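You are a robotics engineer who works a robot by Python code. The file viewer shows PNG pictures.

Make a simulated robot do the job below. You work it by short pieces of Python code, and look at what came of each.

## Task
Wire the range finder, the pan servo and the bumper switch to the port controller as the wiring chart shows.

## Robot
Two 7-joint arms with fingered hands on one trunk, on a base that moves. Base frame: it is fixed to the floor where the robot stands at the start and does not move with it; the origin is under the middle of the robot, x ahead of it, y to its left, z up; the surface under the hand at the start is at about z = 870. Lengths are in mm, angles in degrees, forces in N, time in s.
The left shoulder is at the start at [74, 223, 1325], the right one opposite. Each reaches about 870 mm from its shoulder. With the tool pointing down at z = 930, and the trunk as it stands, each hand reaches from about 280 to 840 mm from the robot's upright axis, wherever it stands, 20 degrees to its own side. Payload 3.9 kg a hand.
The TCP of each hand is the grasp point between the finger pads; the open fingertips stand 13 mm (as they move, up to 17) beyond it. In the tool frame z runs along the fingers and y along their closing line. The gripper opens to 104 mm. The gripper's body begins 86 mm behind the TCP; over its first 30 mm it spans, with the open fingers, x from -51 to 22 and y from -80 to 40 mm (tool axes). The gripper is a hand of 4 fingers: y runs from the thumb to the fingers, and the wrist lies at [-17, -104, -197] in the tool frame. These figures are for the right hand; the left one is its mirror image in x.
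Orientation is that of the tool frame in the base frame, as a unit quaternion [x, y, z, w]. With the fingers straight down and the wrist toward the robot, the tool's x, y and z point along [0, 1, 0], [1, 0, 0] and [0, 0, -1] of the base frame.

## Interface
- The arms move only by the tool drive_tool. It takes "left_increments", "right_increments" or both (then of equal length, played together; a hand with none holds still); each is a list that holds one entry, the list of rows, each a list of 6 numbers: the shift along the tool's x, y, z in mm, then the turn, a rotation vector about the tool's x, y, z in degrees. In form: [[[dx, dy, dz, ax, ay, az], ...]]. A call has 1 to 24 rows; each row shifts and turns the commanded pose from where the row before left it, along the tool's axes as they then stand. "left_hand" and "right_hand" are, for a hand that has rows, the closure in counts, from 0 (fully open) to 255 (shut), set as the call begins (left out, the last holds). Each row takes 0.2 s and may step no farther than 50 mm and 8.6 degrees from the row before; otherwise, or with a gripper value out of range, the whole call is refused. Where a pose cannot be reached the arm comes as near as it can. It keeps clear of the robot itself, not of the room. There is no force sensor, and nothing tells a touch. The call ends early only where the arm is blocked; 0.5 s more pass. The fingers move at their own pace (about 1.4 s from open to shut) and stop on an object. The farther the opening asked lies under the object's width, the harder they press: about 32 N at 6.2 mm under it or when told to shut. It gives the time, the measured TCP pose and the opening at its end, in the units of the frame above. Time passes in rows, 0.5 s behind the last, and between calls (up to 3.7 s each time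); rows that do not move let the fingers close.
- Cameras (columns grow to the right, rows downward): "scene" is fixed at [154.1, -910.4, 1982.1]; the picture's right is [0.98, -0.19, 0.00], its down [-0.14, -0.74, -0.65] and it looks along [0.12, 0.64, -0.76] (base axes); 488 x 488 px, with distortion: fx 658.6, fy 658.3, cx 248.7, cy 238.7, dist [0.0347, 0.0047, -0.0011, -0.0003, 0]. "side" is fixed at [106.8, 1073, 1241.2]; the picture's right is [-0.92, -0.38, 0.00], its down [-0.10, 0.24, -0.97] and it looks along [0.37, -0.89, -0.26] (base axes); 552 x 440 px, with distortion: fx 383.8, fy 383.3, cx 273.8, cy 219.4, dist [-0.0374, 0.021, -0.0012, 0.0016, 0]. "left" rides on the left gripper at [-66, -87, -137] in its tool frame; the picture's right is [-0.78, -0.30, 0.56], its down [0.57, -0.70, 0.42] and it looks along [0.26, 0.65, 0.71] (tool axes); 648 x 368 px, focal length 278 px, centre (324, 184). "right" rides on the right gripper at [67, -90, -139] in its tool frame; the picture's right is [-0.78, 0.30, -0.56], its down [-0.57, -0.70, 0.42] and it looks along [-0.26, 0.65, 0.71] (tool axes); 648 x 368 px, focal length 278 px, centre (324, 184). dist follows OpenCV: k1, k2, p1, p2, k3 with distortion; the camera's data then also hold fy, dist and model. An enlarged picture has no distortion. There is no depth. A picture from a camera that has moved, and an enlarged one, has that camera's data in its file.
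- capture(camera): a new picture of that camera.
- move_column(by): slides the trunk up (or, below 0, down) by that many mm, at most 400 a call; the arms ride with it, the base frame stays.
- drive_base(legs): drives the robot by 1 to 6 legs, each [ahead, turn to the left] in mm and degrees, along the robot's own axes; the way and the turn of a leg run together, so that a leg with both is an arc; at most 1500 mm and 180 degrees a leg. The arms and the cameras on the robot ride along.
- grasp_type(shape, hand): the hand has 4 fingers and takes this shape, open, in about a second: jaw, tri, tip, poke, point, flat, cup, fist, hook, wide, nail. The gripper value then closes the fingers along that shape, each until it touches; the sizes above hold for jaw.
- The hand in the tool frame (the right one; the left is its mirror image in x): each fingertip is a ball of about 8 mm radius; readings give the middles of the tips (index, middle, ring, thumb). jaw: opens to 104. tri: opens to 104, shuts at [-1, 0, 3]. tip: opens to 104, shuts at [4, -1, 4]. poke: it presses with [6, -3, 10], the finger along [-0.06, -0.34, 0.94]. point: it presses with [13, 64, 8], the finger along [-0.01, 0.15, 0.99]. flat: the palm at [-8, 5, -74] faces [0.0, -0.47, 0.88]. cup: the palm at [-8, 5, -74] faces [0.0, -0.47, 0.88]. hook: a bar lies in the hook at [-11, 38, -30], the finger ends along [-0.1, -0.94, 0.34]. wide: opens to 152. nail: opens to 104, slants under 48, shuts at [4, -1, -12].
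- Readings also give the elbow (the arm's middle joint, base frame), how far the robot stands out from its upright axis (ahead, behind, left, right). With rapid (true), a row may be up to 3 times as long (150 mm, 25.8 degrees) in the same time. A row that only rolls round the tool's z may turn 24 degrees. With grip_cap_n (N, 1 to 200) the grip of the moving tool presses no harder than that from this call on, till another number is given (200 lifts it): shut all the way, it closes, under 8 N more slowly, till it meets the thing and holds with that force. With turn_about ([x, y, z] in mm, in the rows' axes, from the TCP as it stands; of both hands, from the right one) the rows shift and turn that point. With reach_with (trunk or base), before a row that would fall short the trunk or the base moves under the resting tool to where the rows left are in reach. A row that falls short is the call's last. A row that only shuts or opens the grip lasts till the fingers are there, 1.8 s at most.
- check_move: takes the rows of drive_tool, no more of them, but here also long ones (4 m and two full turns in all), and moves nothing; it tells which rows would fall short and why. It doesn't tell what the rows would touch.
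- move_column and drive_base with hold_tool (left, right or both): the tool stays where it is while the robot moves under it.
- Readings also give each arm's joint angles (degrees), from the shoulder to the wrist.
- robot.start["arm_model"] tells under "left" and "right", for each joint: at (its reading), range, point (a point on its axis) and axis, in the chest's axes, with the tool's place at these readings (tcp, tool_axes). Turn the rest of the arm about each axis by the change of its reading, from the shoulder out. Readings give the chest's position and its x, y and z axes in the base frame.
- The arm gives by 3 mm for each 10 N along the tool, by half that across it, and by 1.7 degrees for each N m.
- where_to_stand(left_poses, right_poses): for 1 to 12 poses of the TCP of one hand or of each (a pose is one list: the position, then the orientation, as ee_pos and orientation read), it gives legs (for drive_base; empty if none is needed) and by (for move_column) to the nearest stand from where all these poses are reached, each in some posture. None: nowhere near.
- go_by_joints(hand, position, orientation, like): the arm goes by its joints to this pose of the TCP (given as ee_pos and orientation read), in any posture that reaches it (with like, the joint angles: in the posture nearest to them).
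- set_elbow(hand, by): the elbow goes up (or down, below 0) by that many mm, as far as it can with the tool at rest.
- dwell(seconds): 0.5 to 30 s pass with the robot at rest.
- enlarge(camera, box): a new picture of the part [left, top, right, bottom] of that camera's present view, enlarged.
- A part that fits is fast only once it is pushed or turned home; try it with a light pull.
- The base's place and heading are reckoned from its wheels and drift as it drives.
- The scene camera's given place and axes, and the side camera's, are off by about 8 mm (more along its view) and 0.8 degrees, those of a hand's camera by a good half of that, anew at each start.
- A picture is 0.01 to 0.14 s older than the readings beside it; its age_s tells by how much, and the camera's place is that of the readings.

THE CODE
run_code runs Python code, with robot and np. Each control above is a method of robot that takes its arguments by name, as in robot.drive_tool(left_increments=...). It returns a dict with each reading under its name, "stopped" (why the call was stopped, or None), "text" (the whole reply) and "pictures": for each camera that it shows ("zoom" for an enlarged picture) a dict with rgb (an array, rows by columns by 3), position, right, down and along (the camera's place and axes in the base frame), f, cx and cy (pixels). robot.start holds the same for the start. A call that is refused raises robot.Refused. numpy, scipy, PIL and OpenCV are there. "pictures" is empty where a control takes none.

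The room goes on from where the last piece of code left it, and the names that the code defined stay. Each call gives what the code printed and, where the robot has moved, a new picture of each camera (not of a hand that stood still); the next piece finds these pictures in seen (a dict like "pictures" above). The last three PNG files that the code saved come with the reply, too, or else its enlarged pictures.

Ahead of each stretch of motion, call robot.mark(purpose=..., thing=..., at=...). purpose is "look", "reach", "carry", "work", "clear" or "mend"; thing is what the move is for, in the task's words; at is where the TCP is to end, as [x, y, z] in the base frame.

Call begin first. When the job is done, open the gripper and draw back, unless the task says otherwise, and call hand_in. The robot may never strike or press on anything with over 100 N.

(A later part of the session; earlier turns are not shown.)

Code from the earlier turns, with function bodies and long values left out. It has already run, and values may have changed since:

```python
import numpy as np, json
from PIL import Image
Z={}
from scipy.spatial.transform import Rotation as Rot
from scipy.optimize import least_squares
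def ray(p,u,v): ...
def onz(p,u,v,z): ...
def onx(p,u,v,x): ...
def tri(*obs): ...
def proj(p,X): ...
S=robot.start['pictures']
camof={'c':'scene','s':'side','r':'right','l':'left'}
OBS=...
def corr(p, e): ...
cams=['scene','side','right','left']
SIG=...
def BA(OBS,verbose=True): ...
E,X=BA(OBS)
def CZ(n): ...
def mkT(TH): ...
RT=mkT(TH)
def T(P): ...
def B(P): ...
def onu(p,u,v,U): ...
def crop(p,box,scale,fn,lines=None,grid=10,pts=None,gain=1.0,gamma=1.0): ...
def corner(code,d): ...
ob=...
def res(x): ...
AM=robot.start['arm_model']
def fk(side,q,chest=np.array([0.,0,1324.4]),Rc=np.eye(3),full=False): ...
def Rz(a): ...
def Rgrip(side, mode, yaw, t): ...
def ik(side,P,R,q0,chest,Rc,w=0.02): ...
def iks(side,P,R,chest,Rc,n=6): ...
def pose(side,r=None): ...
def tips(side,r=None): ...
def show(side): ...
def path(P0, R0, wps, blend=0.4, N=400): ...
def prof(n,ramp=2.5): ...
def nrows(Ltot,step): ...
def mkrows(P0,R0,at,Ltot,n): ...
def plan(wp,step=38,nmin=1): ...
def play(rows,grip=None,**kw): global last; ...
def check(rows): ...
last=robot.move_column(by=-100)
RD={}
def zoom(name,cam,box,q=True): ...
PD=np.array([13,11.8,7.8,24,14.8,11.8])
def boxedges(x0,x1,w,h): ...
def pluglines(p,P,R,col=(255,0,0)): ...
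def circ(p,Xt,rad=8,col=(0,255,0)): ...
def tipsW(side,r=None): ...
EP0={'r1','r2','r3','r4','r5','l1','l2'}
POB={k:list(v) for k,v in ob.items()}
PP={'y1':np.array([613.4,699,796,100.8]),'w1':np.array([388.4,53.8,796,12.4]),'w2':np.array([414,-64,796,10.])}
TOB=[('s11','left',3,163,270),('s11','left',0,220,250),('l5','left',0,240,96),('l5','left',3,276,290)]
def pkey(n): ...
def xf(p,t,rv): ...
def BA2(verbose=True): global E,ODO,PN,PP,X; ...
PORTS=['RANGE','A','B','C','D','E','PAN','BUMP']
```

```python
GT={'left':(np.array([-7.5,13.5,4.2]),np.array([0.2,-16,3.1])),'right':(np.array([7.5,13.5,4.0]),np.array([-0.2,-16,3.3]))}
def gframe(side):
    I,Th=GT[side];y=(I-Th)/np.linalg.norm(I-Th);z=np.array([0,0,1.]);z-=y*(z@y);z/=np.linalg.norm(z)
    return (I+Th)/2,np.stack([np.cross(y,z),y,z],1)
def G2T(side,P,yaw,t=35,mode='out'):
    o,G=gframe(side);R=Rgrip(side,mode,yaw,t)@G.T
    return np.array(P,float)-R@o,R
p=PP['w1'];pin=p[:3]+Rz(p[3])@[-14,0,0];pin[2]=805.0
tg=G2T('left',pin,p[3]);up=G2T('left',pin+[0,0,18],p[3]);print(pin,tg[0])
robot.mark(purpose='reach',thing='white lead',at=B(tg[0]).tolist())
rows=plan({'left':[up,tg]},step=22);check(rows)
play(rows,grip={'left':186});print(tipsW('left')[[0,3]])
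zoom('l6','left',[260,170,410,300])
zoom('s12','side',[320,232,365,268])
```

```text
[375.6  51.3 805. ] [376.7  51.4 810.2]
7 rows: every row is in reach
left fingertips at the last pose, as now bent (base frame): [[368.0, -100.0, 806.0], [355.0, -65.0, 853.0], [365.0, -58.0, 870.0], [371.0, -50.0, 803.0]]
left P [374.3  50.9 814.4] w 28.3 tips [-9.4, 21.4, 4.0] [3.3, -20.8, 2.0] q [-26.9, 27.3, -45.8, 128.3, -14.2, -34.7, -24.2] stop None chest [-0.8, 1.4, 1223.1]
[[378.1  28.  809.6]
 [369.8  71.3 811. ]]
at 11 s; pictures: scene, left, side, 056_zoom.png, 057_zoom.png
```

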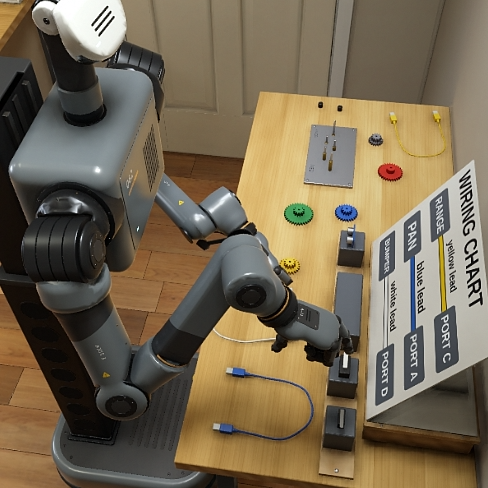

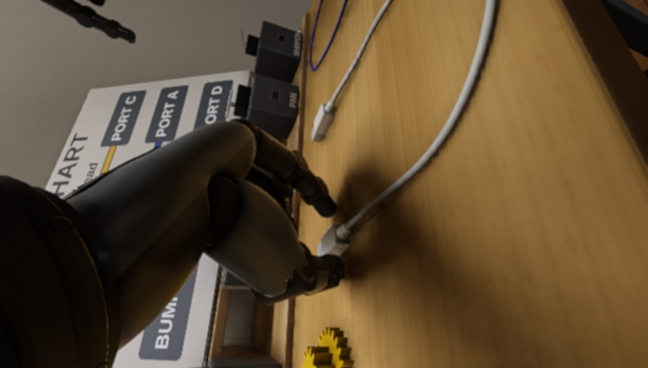

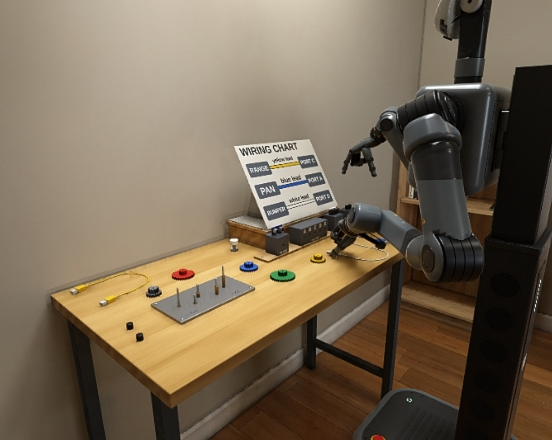

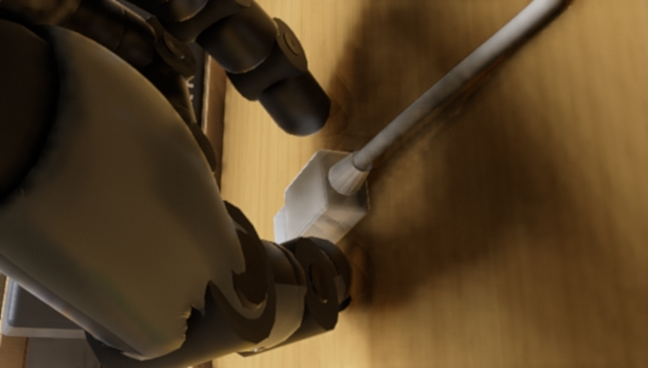

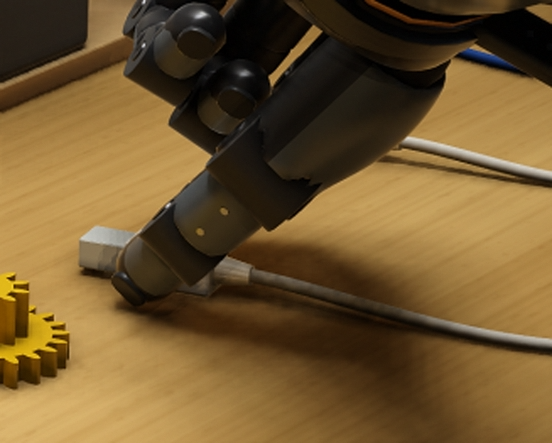

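```python
print(last['text']);P,R=pose('left');print('rot err',np.degrees(Rot.from_matrix(R@tg[1].T).as_rotvec()))
for n,box,sca in [('l6',(200,40,420,360),2.5),('s12',(60,180,280,330),4)]:
    p=CZ(n);tw=tipsW('left')
    crop(p,box,sca,n+'_o.png',lines=pluglines(p,PP['w1'][:3],Rz(PP['w1'][3]))+[circ(p,tw[0]),circ(p,tw[3])],grid=20,gamma=0.6)
print(fk('left',last['left_joint angles'],np.array(last['chest position']),np.array(last['chest axes']).T)[0],last['left_ee_pos'])
print(Z['l6']['position'],RT@(P+R@[-66,-87,-137]))
```

```text
t: 10.9
left_ee_pos: [370.1, -75.7, 814.4]
left_orientation: [0.952, 0.058, 0.292, 0.072]
left_width: 28.3
left_shape: tip
left_fingertips: [[-9.4, 21.4, 4.0], [10.4, -4.1, -46.2], [30.2, -6.5, -54.0], [3.3, -20.8, 2.0]]
left_joint angles: [-26.9, 27.3, -45.8, 128.3, -14.2, -34.7, -24.2]
left_elbow: [60.5, 330.2, 981.9]
right_ee_pos: [354.2, -359.2, 1025.4]
right_orientation: [0.816, 0.578, 0.0, 0.0]
right_width: 98.1
right_shape: tip
right_fingertips: [[12.2, 57.9, 2.6], [-11.2, -2.7, -45.5], [-30.1, -6.8, -53.6], [0.0, -59.7, 1.3]]
right_joint angles: [7.4, 14.4, -9.5, 142.4, 6.8, -110.4, 19.7]
right_elbow: [38.8, -317.4, 946.8]
left joints allow a turn about the tool's z of: [280.0, -20.0]
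trunk travel left (down, up): [-677.0, 263.0]
robot x, y, heading: [0.9, -0.7, -19.2]
stands out: [520.0, 242.0, 404.0, 351.0]
chest position: [-0.8, 1.4, 1223.1]
chest axes: [[0.9438, -0.3306, 0.001], [0.3306, 0.9438, 0.0002], [-0.001, 0.0002, 1.0]]
rot err [0.1 0.1 0. ]
[371.1 -73.9 814.2] [370.1, -75.7, 814.4]
[233.1  14.6 875. ] [232.5  13.9 875.6]
at 11 s; pictures: l6_o.png, s12_o.png
```

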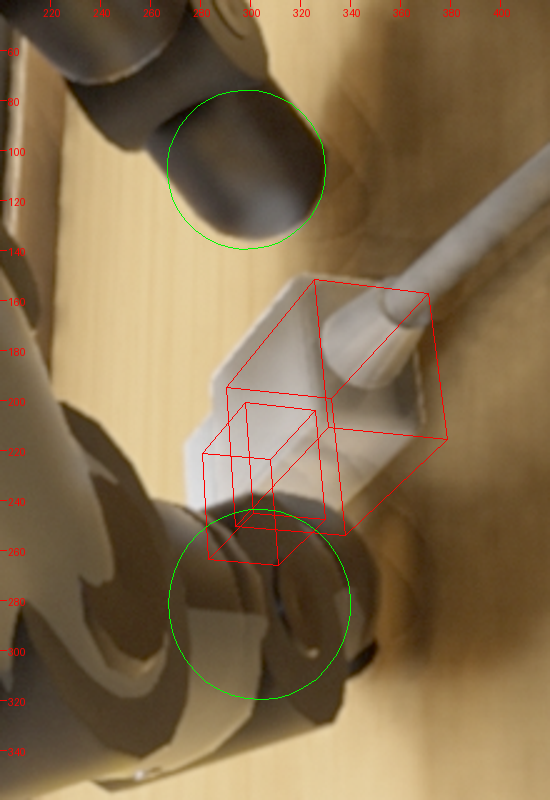

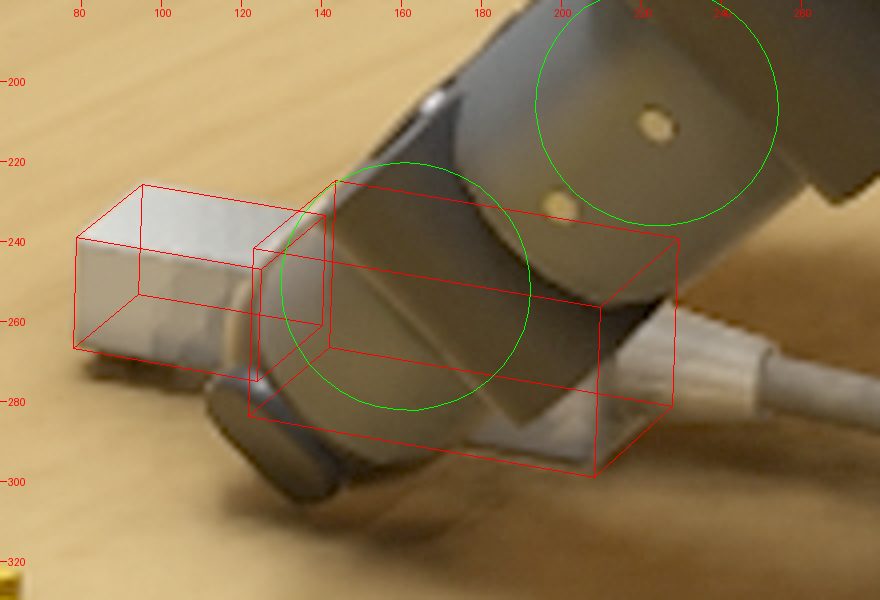

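```python
def relrows(side,dP,n=1,rv=(0,0,0),about=None):
    P,R=pose(side);dP=np.array(dP,float);rows=[];Pp,Rp=P,R
    c=P if about is None else np.array(about,float)
    for f in (prof(n) if n>2 else np.arange(1,n+1)/n):
        Q=Rot.from_rotvec(np.radians(rv)*f).as_matrix();Pn=c+Q@(P-c)+dP*f;Rn=Q@R
        rows.append(np.r_[Rp.T@(Pn-Pp),np.degrees(Rot.from_matrix(Rp.T@Rn).as_rotvec())].round(4).tolist());Pp,Rp=Pn,Rn
    return rows
Z0=[0.]*6
robot.mark(purpose='reach',thing='white lead',at=B([376.7,51.4,815.2]).tolist())
play({'left':relrows('left',[0,0,5],1)+[Z0]*3},grip={'left':255},grip_cap_n=20);print(tipsW('left')[[0,3]])
zoom('l7','left',[270,180,390,290])
zoom('s13','side',[320,232,365,268])
```

```text
left P [375.4  51.1 816. ] w 9.8 tips [-7.9, 9.7, 4.5] [3.0, -13.3, 1.6] q [-26.7, 27.6, -45.8, 128.6, -13.6, -35.0, -24.2] stop None chest [-0.4, 0.1, 1223.2]
[[376.   39.4 809.7]
 [373.3  64.5 814. ]]
at 12 s; pictures: scene, left, side, 060_zoom.png, 061_zoom.png
```

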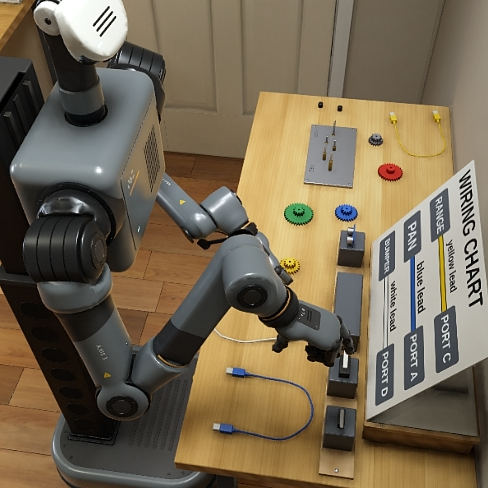

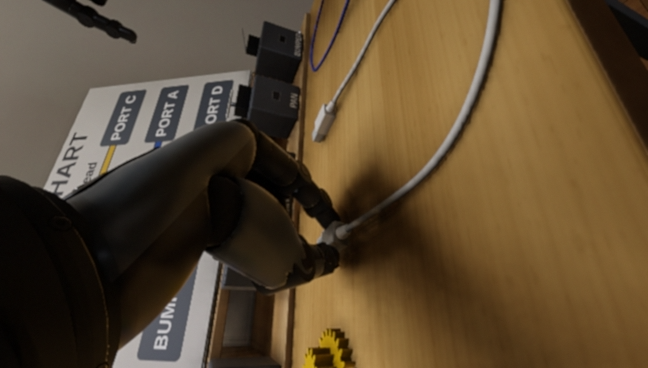

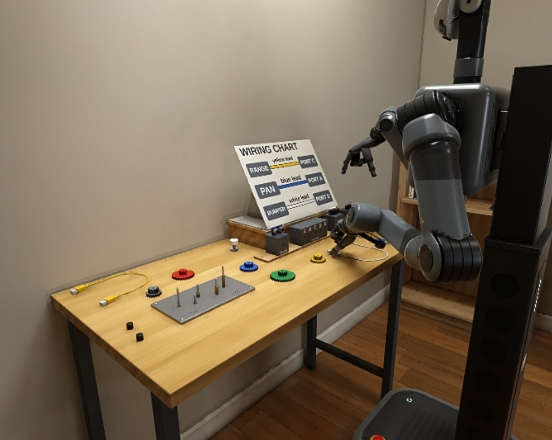

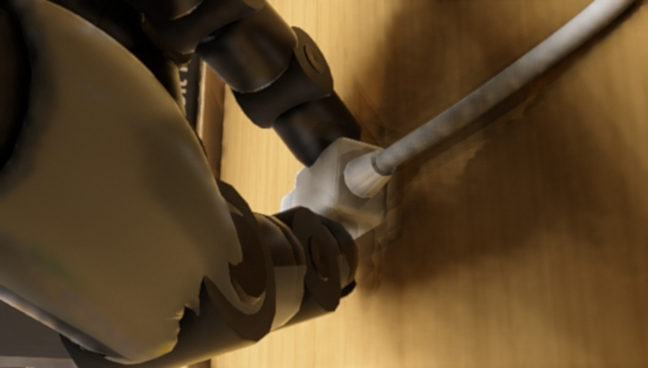

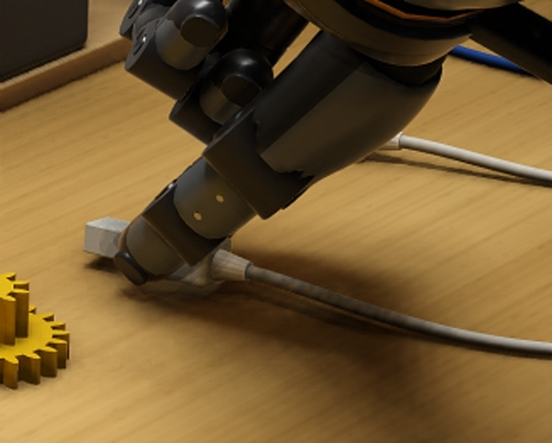

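```python
zoom('l8','left',[305,205,375,265])
zoom('s14','side',[324,243,346,261])
zoom('r8','right',[0,0,120,120])
for n,box,sca in [('l8',(180,40,500,330),2.5),('s14',(0,60,480,400),1.8)]:
    p=CZ(n);tw=tipsW('left')
    crop(p,box,sca,n+'_o.png',lines=[],grid=20,gamma=0.55)
print(proj(CZ('r7'),B([389,54,801])),proj(robot.capture(camera='right')['pictures']['right'],B([389,54,801])))
```

```text
[[-340.1   41.5]] [[-128.1  204. ]]
at 12 s; pictures: l8_o.png, s14_o.png
```

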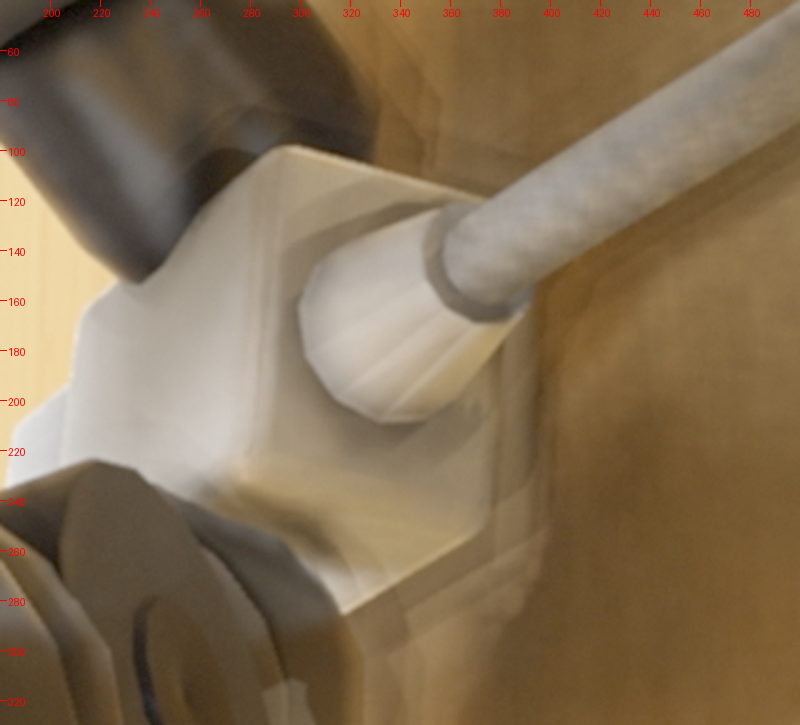

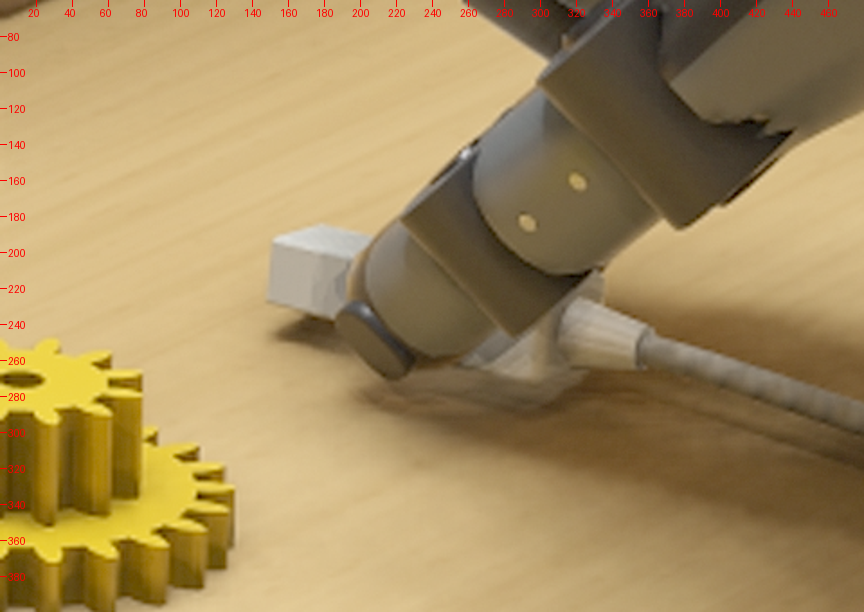

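```python
PDm=[13,11.7,7.7,24,14.5,11.6]
def fitplug(obs,P0,R0,prior=None,verbose=True):
    def unp(x): return P0+x[:3],Rot.from_rotvec(np.radians(x[3:6])).as_matrix()@R0
    nm=sorted(set(o[0] for o in obs))
    def f(x):
        P,R=unp(x);r=[]
        for n,c,u,v in obs:
            p=CZ(n);Pw=B(P+R@corner(c,PDm));s=p['f']/((Pw-p['position'])@p['along'])
            r.append((proj(p,Pw)[0]-[u,v])/s+x[6+2*nm.index(n):8+2*nm.index(n)])
        r.append(x[6:]*0.2);r.append(x[:3]*0.02)
        return np.concatenate(r)
    s=least_squares(f,np.zeros(6+2*len(nm)));P,R=unp(s.x)
    if verbose: print('plug',P,'ypr',Rot.from_matrix(R).as_euler('ZYX',degrees=True),'off',s.x[6:],'res',s.fun[:2*len(obs)].round(1))
    return P,R
Pw1,Rw1=fitplug([('l8','bRRT',291,95),('l8','bRLB',379,250),('l8','bRLT',277,226),('l8','bRRB',388,121),('l8','bFRT',211,161),('l8','nFRT',186,208),('s14','nFLT',152,193),('s14','nFLB',150,227),('s14','nFRT',180,184),('s14','bRLB',303,272),('s14','bRRT',337,209)],PP['w1'][:3],Rz(10))
for n,box,sca in [('l8',(160,40,500,330),2.5),('s14',(100,120,400,330),2.5)]:
    p=CZ(n);crop(p,box,sca,n+'_o.png',lines=pluglines(p,Pw1,Rw1),grid=20,gamma=0.55)
for mode,t,yaws in [('out',35,(-135,-180)),('out',30,(-135,-180)),('in',15,(135,180)),('in',25,(135,180))]:
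    a=G2T('right',(400,-260,930),yaws[0],10,mode);b=G2T('right',(312,-281,860),yaws[1],t,mode);c=G2T('right',(312,-281,810),yaws[1],t,mode)
    print(mode,t);check(plan({'right':[a,b,c]}))
```

```text
plug [389.2  49.9 803.6] ypr [3.7 0.3 7.1] off [-0.6 -0.9 -0.8  0.8] res [-0.2  0.  -0.1 -0.1 -0.1 -0.1 -0.1 -0.   0.1  0.2  0.3  0.   0.  -0.2 -0.2  0.1 -0.  -0.1 -0.4  0.4  0.6 -0.2]
out 35
20 rows: right hand would fall short: row 12, 13, 14, 15, 16, 17 (row 12: the arm would meet the robot's body; short by 6.0 mm and 3.0 degrees; another posture of the arm reaches the last pose; with reach_with the robot looks for a place from which the rows are in reach)
right fingertips at the last pose, as now bent (base frame): [[177.0, -424.0, 815.0], [218.0, -369.0, 857.0], [213.0, -357.0, 874.0], [229.0, -318.0, 804.0]]
out 30
20 rows: right hand would fall short: row 13, 14, 15, 16, 17 (row 13: the arm would meet the robot's body; short by 15.0 mm and 7.0 degrees; another posture of the arm reaches the last pose; with reach_with the robot looks for a place from which the rows are in reach)
right fingertips at the last pose, as now bent (base frame): [[177.0, -424.0, 815.0], [215.0, -367.0, 858.0], [208.0, -355.0, 875.0], [230.0, -318.0, 805.0]]
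in 15
15 rows: every row is in reach
right fingertips at the last pose, as now bent (base frame): [[227.0, -316.0, 810.0], [223.0, -384.0, 853.0], [238.0, -399.0, 857.0], [172.0, -420.0, 814.0]]
in 25
16 rows: every row is in reach
right fingertips at the last pose, as now bent (base frame): [[227.0, -316.0, 808.0], [230.0, -386.0, 848.0], [245.0, -401.0, 848.0], [173.0, -421.0, 815.0]]
at 12 s; pictures: scene, side, l8_o.png, s14_o.png
```

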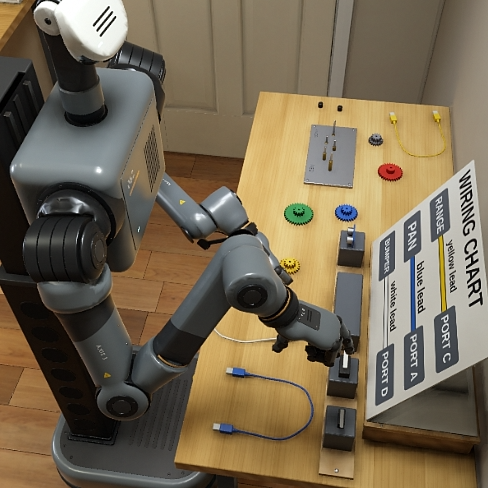

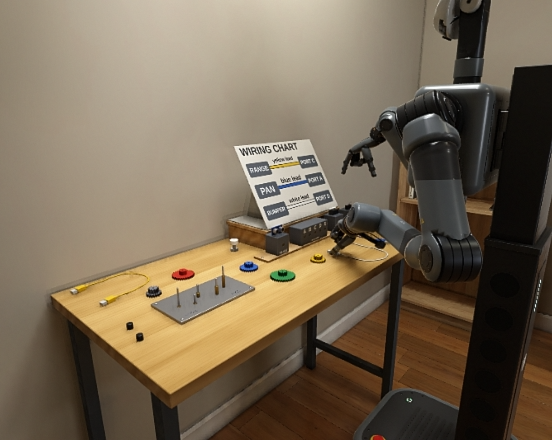

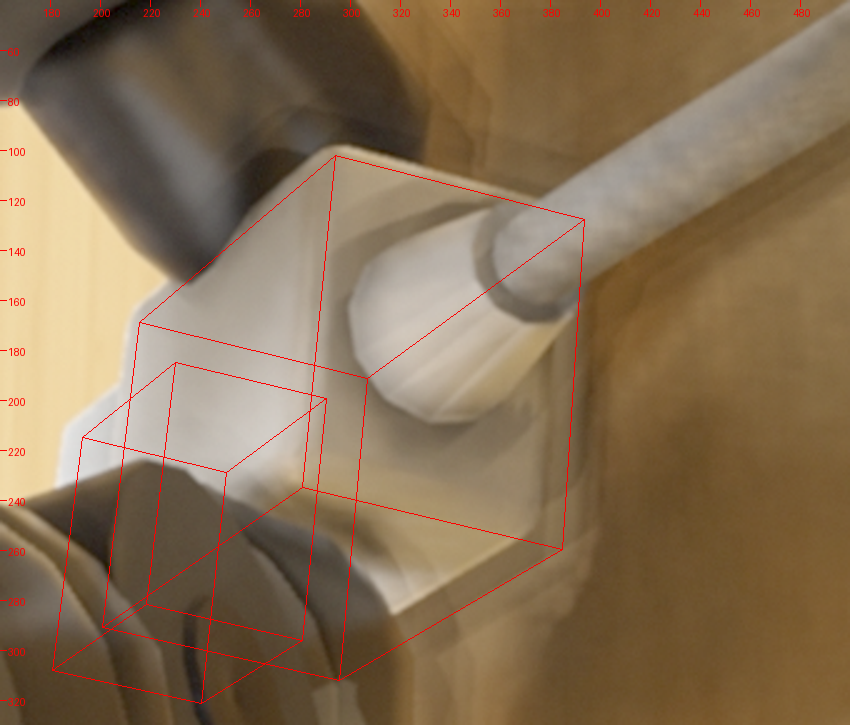

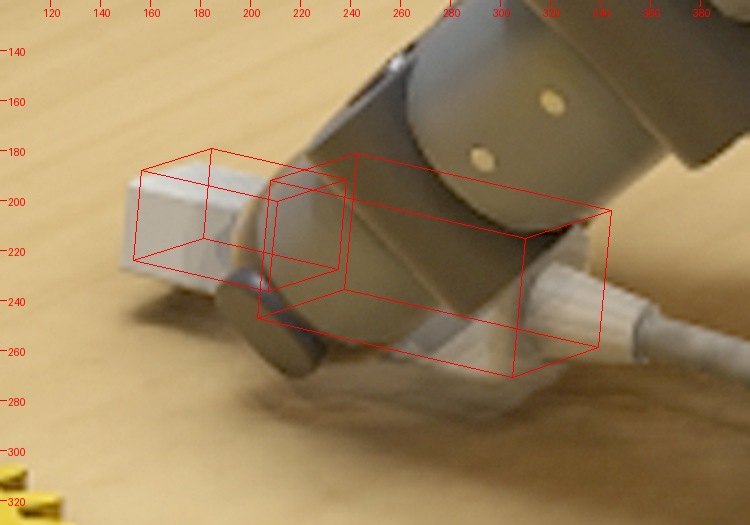

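```python
P,R=pose('left');HP=(R.T@(Pw1-P),R.T@Rw1);print(HP[0],np.round(HP[1],3).tolist())
yg=-HP[1][:,1];o=np.array([-2.5,-1.8,3.0]);GT['left']=(o+12.8*yg,o-12.8*yg);m=np.array([-1,1,1]);GT['right']=(GT['left'][0]*m,GT['left'][1]*m);print(GT)
def feas(side,P,yaw,t,mode,dz,turn=0,sh=(0,0)):
    Pt,Rt=G2T(side,P,yaw,t,mode)
    q,e1,e2=iks(side,Pt,Rt,np.array([sh[0],sh[1],1324.4+dz]),Rz(turn),4)
    lo,hi=np.array(AM[side]['range']).T
    print(side,mode,P,yaw,'t',t,'dz',dz,'turn',turn,q.round(0),'err',round(e1,1),round(e2,1))
for dz in (-100,0):
    for t in (15,25):
        feas('right',(478,57,840),0,t,'in',dz)
        feas('right',(478,-160,840),0,t,'in',dz)
        feas('left',(478,57,840),0,t,'in',dz)
    for t in (20,):
        feas('right',(314,-281,810),-180,t,'out',dz)
        feas('right',(318,-160,810),-180,t,'out',dz)
        feas('left',(318,-160,810),180,t,'out',dz)
feas('right',(478,57,840),0,20,'in',-100,20)
feas('left',(318,-160,810),180,20,'out',0,-25)
```

```text
[ 2.8  4.3 17.9] [[0.748, 0.436, 0.5], [0.331, -0.899, 0.288], [0.575, -0.05, -0.817]]
{'left': (array([-8.1,  9.7,  3.6]), array([  3.1, -13.3,   2.4])), 'right': (array([8.1, 9.7, 3.6]), array([ -3.1, -13.3,   2.4]))}
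right in (478, 57, 840) 0 t 15 dz -100 turn 0 [  18.  -21.  -42.   71.  -29. -113.  162.] err 20.2 13.2
right in (478, -160, 840) 0 t 15 dz -100 turn 0 [   6.  -21.  -16.   90.  -54. -112.  128.] err 0.0 0.0
left in (478, 57, 840) 0 t 15 dz -100 turn 0 [   7.  -21.  -30.   83.  -47. -113.  143.] err 9.4 6.7
right in (478, 57, 840) 0 t 25 dz -100 turn 0 [  16.  -21.  -45.   71.  -33. -113.  167.] err 11.0 7.7
right in (478, -160, 840) 0 t 25 dz -100 turn 0 [  -1.  -20.  -21.   95.  -56. -104.  134.] err 0.0 0.0
left in (478, 57, 840) 0 t 25 dz -100 turn 0 [   6.  -21.  -32.   83.  -49. -113.  149.] err 0.2 0.1
right out (314, -281, 810) -180 t 20 dz -100 turn 0 [ -13.  -21.   -6.  103.  -66. -113.   93.] err 10.3 6.7
right out (318, -160, 810) -180 t 20 dz -100 turn 0 [ -23.  -21.  -28.  103.  -64. -113.  109.] err 23.1 17.2
left out (318, -160, 810) 180 t 20 dz -100 turn 0 [ 107.  -21. -123.   55.  159.  -87.  170.] err 20.1 13.2
right in (478, 57, 840) 0 t 15 dz 0 turn 0 [  30.  -21.  -43.   49.  -11. -110.  170.] err 7.6 4.6
right in (478, -160, 840) 0 t 15 dz 0 turn 0 [   5.  -19.  -14.   76.  -50. -100.  139.] err 0.0 0.0
left in (478, 57, 840) 0 t 15 dz 0 turn 0 [  13.  -21.  -26.   63.  -40. -107.  154.] err 0.0 0.0
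right in (478, 57, 840) 0 t 25 dz 0 turn 0 [  19.  -21.  -44.   56.  -26. -105.  170.] err 10.1 6.4
right in (478, -160, 840) 0 t 25 dz 0 turn 0 [ -2. -17. -19.  81. -53. -93. 145.] err 0.0 0.0
left in (478, 57, 840) 0 t 25 dz 0 turn 0 [   5.  -21.  -29.   68.  -48. -100.  159.] err 0.0 0.0
right out (314, -281, 810) -180 t 20 dz 0 turn 0 [  -7.  -16.   -2.   83.  -54. -113.  108.] err 0.0 0.0
right out (318, -160, 810) -180 t 20 dz 0 turn 0 [ -11.  -21.  -17.   81.  -53. -113.  121.] err 11.3 7.3
left out (318, -160, 810) 180 t 20 dz 0 turn 0 [  44.  -21.  -68.   42.   54. -112.  170.] err 27.6 17.1
right in (478, 57, 840) 0 t 20 dz -100 turn 20 [   4.  -21.  -25.   88.  -49. -113.  156.] err 12.8 9.1
left out (318, -160, 810) 180 t 20 dz 0 turn -25 [  69.  -21. -145.   17.  160. -102.  170.] err 13.8 8.3
at 12 s; pictures: none, as the robot has not moved
```

```python
def P2T(HP,Pp,Rp):
    R=Rp@HP[1].T;return np.array(Pp,float)-R@HP[0],R
def plugnow(side,HP):
    P,R=pose(side);return P+R@HP[0],R@HP[1]
PT={k:T(X[k]) for k in PORTS}
for k in PT: PT[k][0]=493.9;PT[k][2]=835.5
goal=P2T(HP,PT['D']+[-13-12,0,0.5],np.eye(3))
wpL=[P2T(HP,Pw1+[0,0,28],Rw1),P2T(HP,(440,-25,848),np.eye(3)),goal]
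wpR=[G2T('right',(385,-295,935),0,5,'out')]
rows=plan({'left':wpL,'right':wpR},step=30,nmin=15);check(rows)
```

```text
15 rows: every row is in reach
left fingertips at the last pose, as now bent (base frame): [[416.0, -190.0, 843.0], [404.0, -161.0, 891.0], [416.0, -153.0, 907.0], [424.0, -165.0, 843.0]]
right fingertips at the last pose, as now bent (base frame): [[301.0, -357.0, 939.0], [269.0, -418.0, 983.0], [279.0, -434.0, 993.0], [226.0, -449.0, 932.0]]
at 12 s; pictures: scene, side
```

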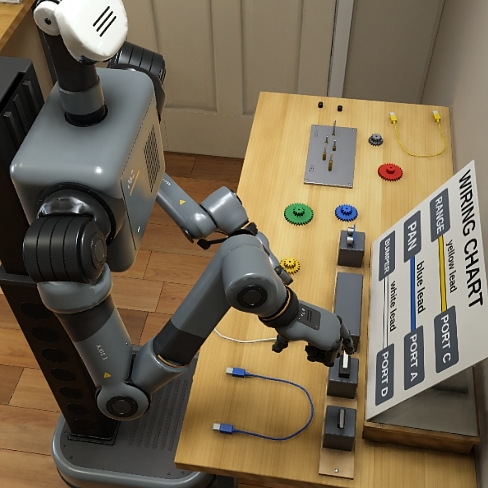

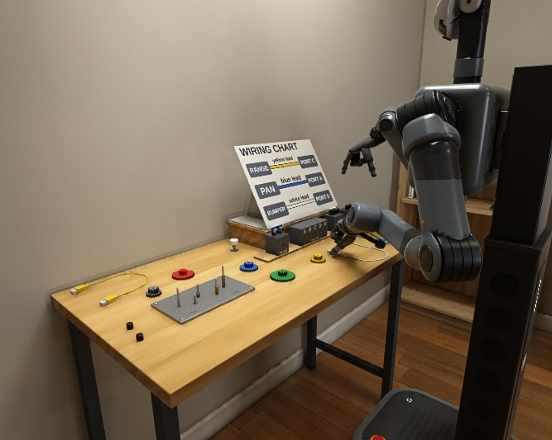

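```python
robot.mark(purpose='carry',thing='white lead to port D',at=B(goal[0]).tolist())
play(rows,grip={'right':170});print(tipsW('left')[[0,3]],goal[0])
def zat(name,cam,Pt,mm):
    p=corr(seen_(cam),E[camof[name[0]]]);Pw=B(Pt);u,v=proj(p,Pw)[0];h=mm/2*p['f']/((Pw-p['position'])@p['along'])
    H,W=p['rgb'].shape[:2];hw=h*W/H
    return zoom(name,cam,[max(0,u-hw),max(0,v-h),min(W,u+hw),min(H,v+h)])
def seen_(cam):
    if cam in('scene','side'): return S[cam]
    return robot.capture(camera=cam)['pictures'][cam]
zat('s15','side',(478,-34,835),110)
zat('c10','scene',(478,-34,835),170)
zat('l9','left',(460,-34,835),50)
```

```text
left P [455.8 -28.  847.2] w 10.9 tips [-8.1, 10.8, 3.4] [0.3, -13.9, 2.4] q [-7.6, 18.4, -47.3, 119.2, -3.1, -39.9, -23.4] stop None chest [-0.6, -0.2, 1224.6]
right P [ 387.4 -296.3  938.3] w 35.4 tips [9.1, 24.2, 4.5] [-0.7, -25.9, 3.5] q [-13.1, 25.5, 20.4, 136.3, 70.9, -98.9, -47.9] stop None chest [-0.6, -0.2, 1224.6]
[[455.3 -41.4 843.4]
 [452.8 -15.5 841.5]] [455.1 -30.1 848. ]
at 16 s; pictures: scene, right, left, side, 075_zoom.png, 076_zoom.png, 078_zoom.png
```

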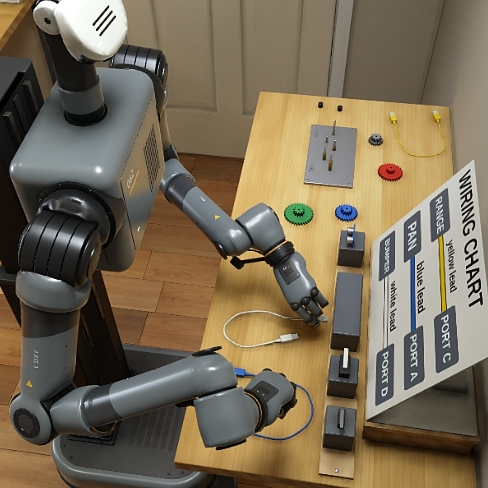

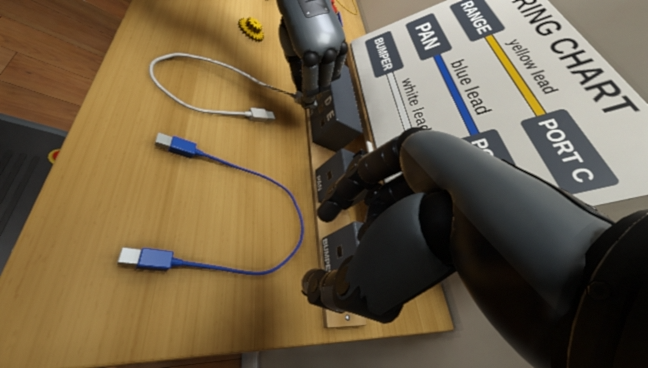

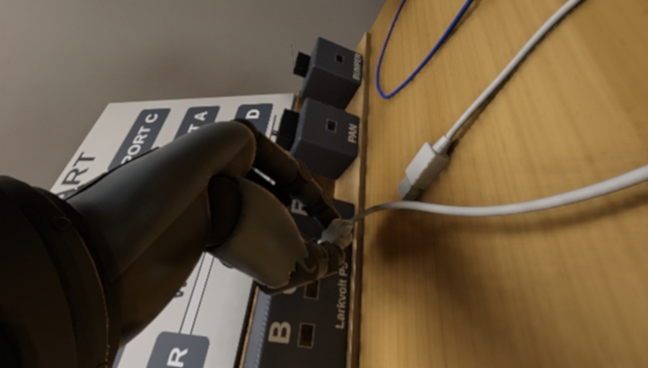

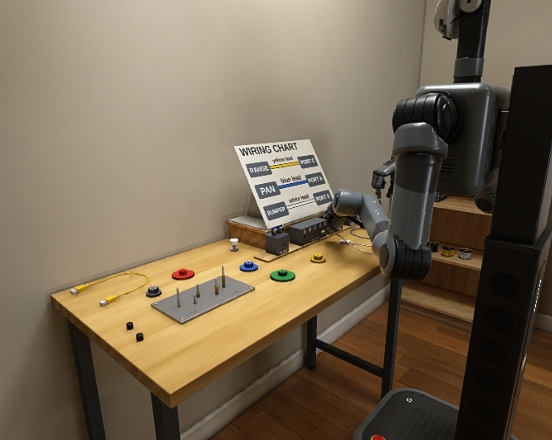

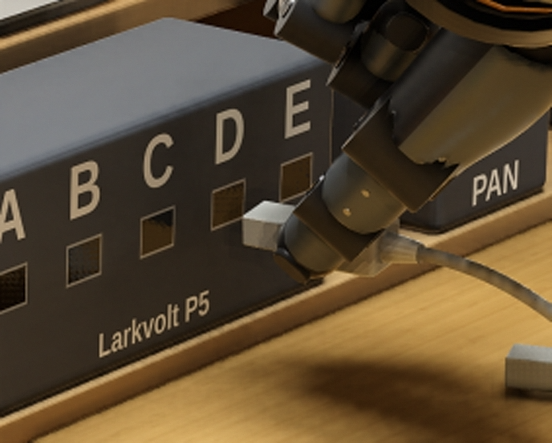

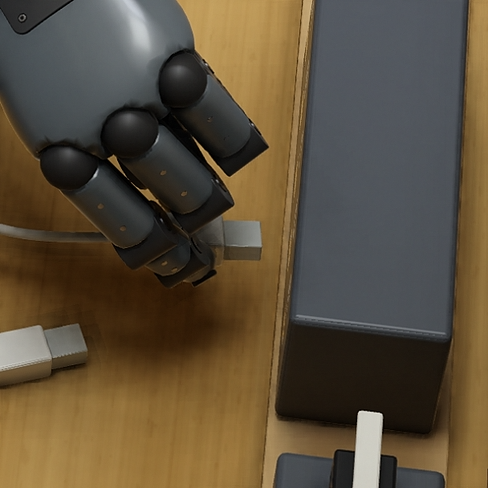

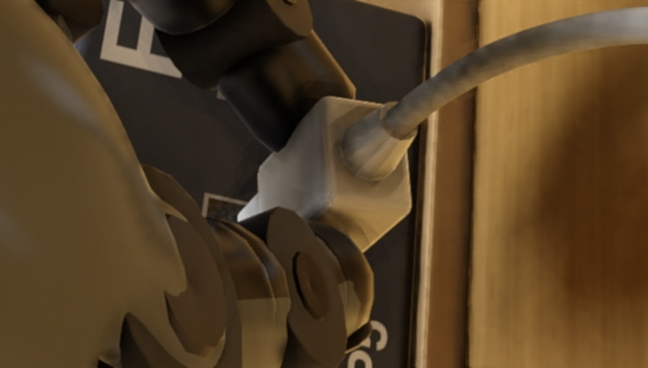

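```python
zoom('l10','left',[280,25,400,185])
zoom('l11','left',[240,255,380,368])
zoom('r9','right',[270,60,380,200])
zat('c11','scene',(505,-50,850),150)
zat('c12','scene',(515,110,850),190)
zat('c13','scene',(515,-213,850),190)
zat('s16','side',(485,-34,835),75)
for n in ['l10','l11','r9']:
    crop(Z[n],(100,0,548,368),1.6,n+'_o.png',grid=20,gamma=0.6)
```

```text
at 16 s; pictures: l10_o.png, l11_o.png, r9_o.png
```

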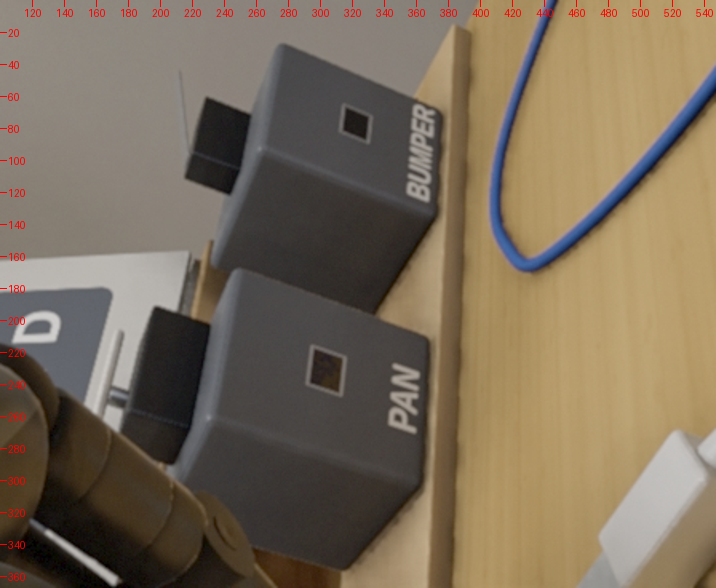

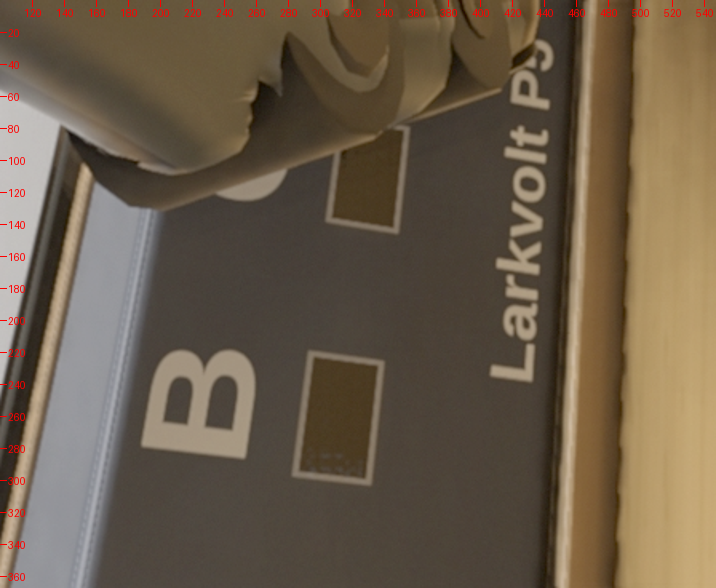

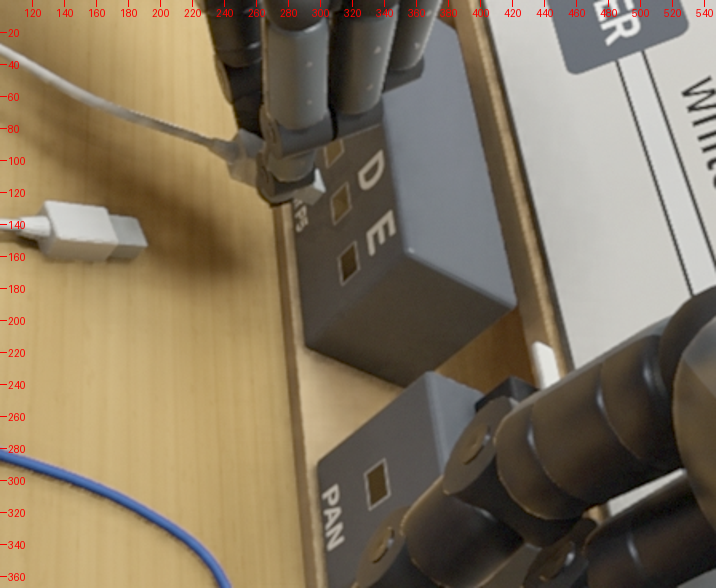

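```python
from scipy.ndimage import map_coordinates, gaussian_filter1d
FN={'F':(0,1),'K':(0,-1),'L':(1,1),'R':(1,-1),'T':(2,1),'B':(2,-1)}
def rb_edge(P,R,lo,hi,r,e,campos):
    # edge of a rounded box as seen from campos (table frame); returns A,B,kind
    (a1,s1),(a2,s2)=FN[e[0]],FN[e[1]];a3=3-a1-a2
    A=np.zeros(3);A[a1]=(hi[a1]-r) if s1>0 else (lo[a1]+r);A[a2]=(hi[a2]-r) if s2>0 else (lo[a2]+r)
    Bq=A.copy();A[a3]=lo[a3]+r;Bq[a3]=hi[a3]-r
    d=R.T@(campos-P)-(A+Bq)/2;d1,d2=d[a1]*s1,d[a2]*s2;m=np.zeros(3)
    if d1>0 and d2>0: m[a1]=s1*.707;m[a2]=s2*.707;k='crease'
    elif d1<=0 and d2<=0: m[a1]=s1*.707;m[a2]=s2*.707;k='hidden'
    else:
        h=np.hypot(d1,d2);m[a1]=s1*abs(d2)/h;m[a2]=s2*abs(d1)/h;k='sil'
    return P+R@(A+r*m),P+R@(Bq+r*m),k
for n,uvs in [('c10',[(292,318),(450,337)]),('c4',[(345,171),(463,181),(338,260),(460,274),(328,375),(452,388)]),('c6',[(150,123),(287,139),(141,248),(282,264),(131,366),(275,385)])]:
    print(n,[T(onz(CZ(n),u,v,865.5)).round(1).tolist() for u,v in uvs])
PAR={'brd':np.array([0,493.9,835.5,866,803.]),'pv':np.array([PT[k][1] for k in PORTS]),'pdim':np.array([14.2,10.2]),'rb':np.array([2.0]),
 'xRANGE':np.array([196.,140,46]),'xCTRL':np.array([78.,-85,52]),'xPAN':np.array([-132.,-188,46]),'xBUMP':np.array([-238.,-294,46]),
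 'pd':np.array([13,11.9,7.9,24,15,12,0.4,1.2]),'odo':ODO.copy()}
for c in cams: PAR['E'+c]=E[c].copy()
for k,v in PN.items(): PAR[('N',k)]=v.copy()
for k in OBS:
    if k not in PORTS: PAR['X'+k]=X[k].copy()
for k in PP: PAR['P'+k]=np.r_[PP[k][:3],PP[k][3],0,0]
def brd(Q):
    b=Q['brd'];R=Rz(b[0]);return np.array([b[1],0,0]),R
def portP(k,Q=None):
    Q=Q or PAR;O,R=brd(Q);return O+R@np.array([0,Q['pv'][PORTS.index(k)],Q['brd'][2]])
def plugPR(x): return x[:3],Rot.from_euler('ZYX',x[3:6],degrees=True).as_matrix()
def plugX(P,R): return np.r_[P,Rot.from_matrix(R).as_euler('ZYX',degrees=True)]
def geom(eid,Q,cp):
    kind,name,e=eid
    if kind=='port':
        O,R=brd(Q);c=portP(name,Q);w,h=Q['pdim']/2
        a,b={'T':((-w,h),(w,h)),'B':((-w,-h),(w,-h)),'L':((w,-h),(w,h)),'R':((-w,-h),(-w,h))}[e]
        return c+R@np.array([0,*a]),c+R@np.array([0,*b]),'ridge'
    if kind=='box':
        O,R=brd(Q);vl,vr,dp=Q['x'+name];return rb_edge(O,R,[0,vr,Q['brd'][4]],[dp,vl,Q['brd'][3]],Q['rb'][0],e,cp)
    P,R=plugPR(Q['P'+name]);d=Q['pd']
    if kind=='nose': return rb_edge(P,R,[-d[6],-d[1]/2,-d[2]/2],[d[0],d[1]/2,d[2]/2],d[6],e,cp)
    if kind=='body': return rb_edge(P,R,[-d[3],-d[4]/2,-d[5]/2],[0,d[4]/2,d[5]/2],d[7],e,cp)
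def camQ(n,Q=None):
    Q=Q or PAR;p=corr(Z[n],Q['E'+camof[n[0]]]);k=pkey(n)
    if k and ('N',k) in Q: p=xf(p,Q[('N',k)][:3],Q[('N',k)][3:])
    if n in EP0: o=Q['odo'];p=xf(p,np.r_[o[:2],0]+Rz(o[2])@p['position']-p['position'],[0,0,o[2]])
    if ('O',n) in Q: p=dict(p);p['cx']=p['cx']+Q[('O',n)][0];p['cy']=p['cy']+Q[('O',n)][1]
    return p
CZ=camQ
def pxmm(p,Pt): return p['f']/((B(Pt)-p['position'])@p['along'])
EO={}
def measure(n,eid,fr=(0.15,0.85),rng=1.0,chunks=2):
    p=camQ(n);A,Bq,k=geom(eid,PAR,T(p['position']))
    EO.pop((n,eid),None)
    if k=='hidden': return
    a,b=proj(p,B(np.array([A,Bq])));L=np.linalg.norm(b-a);t=(b-a)/L;nn=np.array([-t[1],t[0]]);s=pxmm(p,A)
    img=np.sqrt(Z[n]['rgb'].astype(float));H,W=img.shape[:2];K=max(rng*s,2.);off=np.arange(-K-6,K+6.01,0.25);out=[]
    ed=np.linspace(fr[0],fr[1],chunks+1)
    for f0,f1 in zip(ed[:-1],ed[1:]):
        ff=np.linspace(f0,f1,max(3,int(L*(f1-f0))));c=a+np.outer(ff,b-a)
        if c[:,0].min()<3 or c[:,1].min()<3 or c[:,0].max()>W-3 or c[:,1].max()>H-3: continue
        G=c[:,None,:]+off[None,:,None]*nn-0.5
        pr=np.stack([map_coordinates(img[...,ch],[G[...,1],G[...,0]],order=1,mode='nearest').mean(0) for ch in range(3)],1)
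        if k=='ridge': g=-gaussian_filter1d(pr.sum(1),max(1.0,0.3*s)*4,order=2)
        else: g=np.linalg.norm(gaussian_filter1d(pr,4*(1.0 if k=='sil' else max(1,0.4*s)),axis=0,order=1),axis=1)
        w=g*np.exp(-0.5*(off/K)**2);w[np.abs(off)>K]=-1
        i=np.argmax(w)
        while 0<i<len(g)-1 and max(g[i-1],g[i+1])>g[i]: i+=1 if g[i+1]>g[i-1] else -1
        if abs(off[i])>K+0.5: continue
        out.append(c.mean(0)+off[i]*nn)
    if out: EO[(n,eid)]=(np.array(out),k)
def overlay(n,box=None,scale=1.5,extra=(),gamma=0.6,fn=None):
    p=camQ(n);L=[];pts=[]
    for (m,eid),(uv,k) in EO.items():
        if m==n: A,Bq,_=geom(eid,PAR,T(p['position']));L.append((list(proj(p,B(np.array([A,Bq])))-.5),(255,0,0)));pts+=list(uv-.5)
    for eid in extra:
        A,Bq,k=geom(eid,PAR,T(p['position']))
        if k!='hidden': L.append((list(proj(p,B(np.array([A,Bq])))-.5),(0,200,255)))
    H,W=Z[n]['rgb'].shape[:2]
    return crop(Z[n],box or (0,0,W,H),scale,fn if fn is not None else n+'_o.png',lines=L,pts=pts,grid=20 if scale>1.3 else 50,gamma=gamma)
ALLE=['FT','FB','FL','FR','KT','KB','KL','KR','LT','LB','RT','RB']
def alledges(kind,name): return [(kind,name,e) for e in (ALLE if kind!='port' else 'TBLR')]
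STAT=sum([alledges('box',b) for b in ['RANGE','CTRL','PAN','BUMP']]+[alledges('port',k) for k in PORTS],[])
def mosaic(ims,fn,cols=2):
    w=max(i.size[0] for i in ims);h=max(i.size[1] for i in ims);M=Image.new('RGB',(w*cols,h*int(np.ceil(len(ims)/cols))))
    for j,i in enumerate(ims): M.paste(i,(w*(j%cols),h*(j//cols)))
    M.save(fn)
mosaic([overlay(n,scale=1.2,extra=STAT,fn='') for n in ['c11','c12','c13','s1']],'m1.png')
mosaic([overlay(n,scale=1.2,extra=STAT,fn='') for n in ['s2','l10','l11','r9']],'m2.png')
```

```text
c10 [[495.3, -80.7, 865.5], [547.8, -80.7, 865.5]]
c4 [[494.4, 193.6, 865.5], [548.5, 195.1, 865.5], [494.4, 139.4, 865.5], [549.2, 138.9, 865.5], [494.1, 72.9, 865.5], [548.0, 73.4, 865.5]]
c6 [[494.1, -133.1, 865.5], [548.0, -132.5, 865.5], [494.5, -188.7, 865.5], [548.4, -187.8, 865.5], [494.3, -238.6, 865.5], [547.9, -238.5, 865.5]]
at 16 s; pictures: m1.png, m2.png
```

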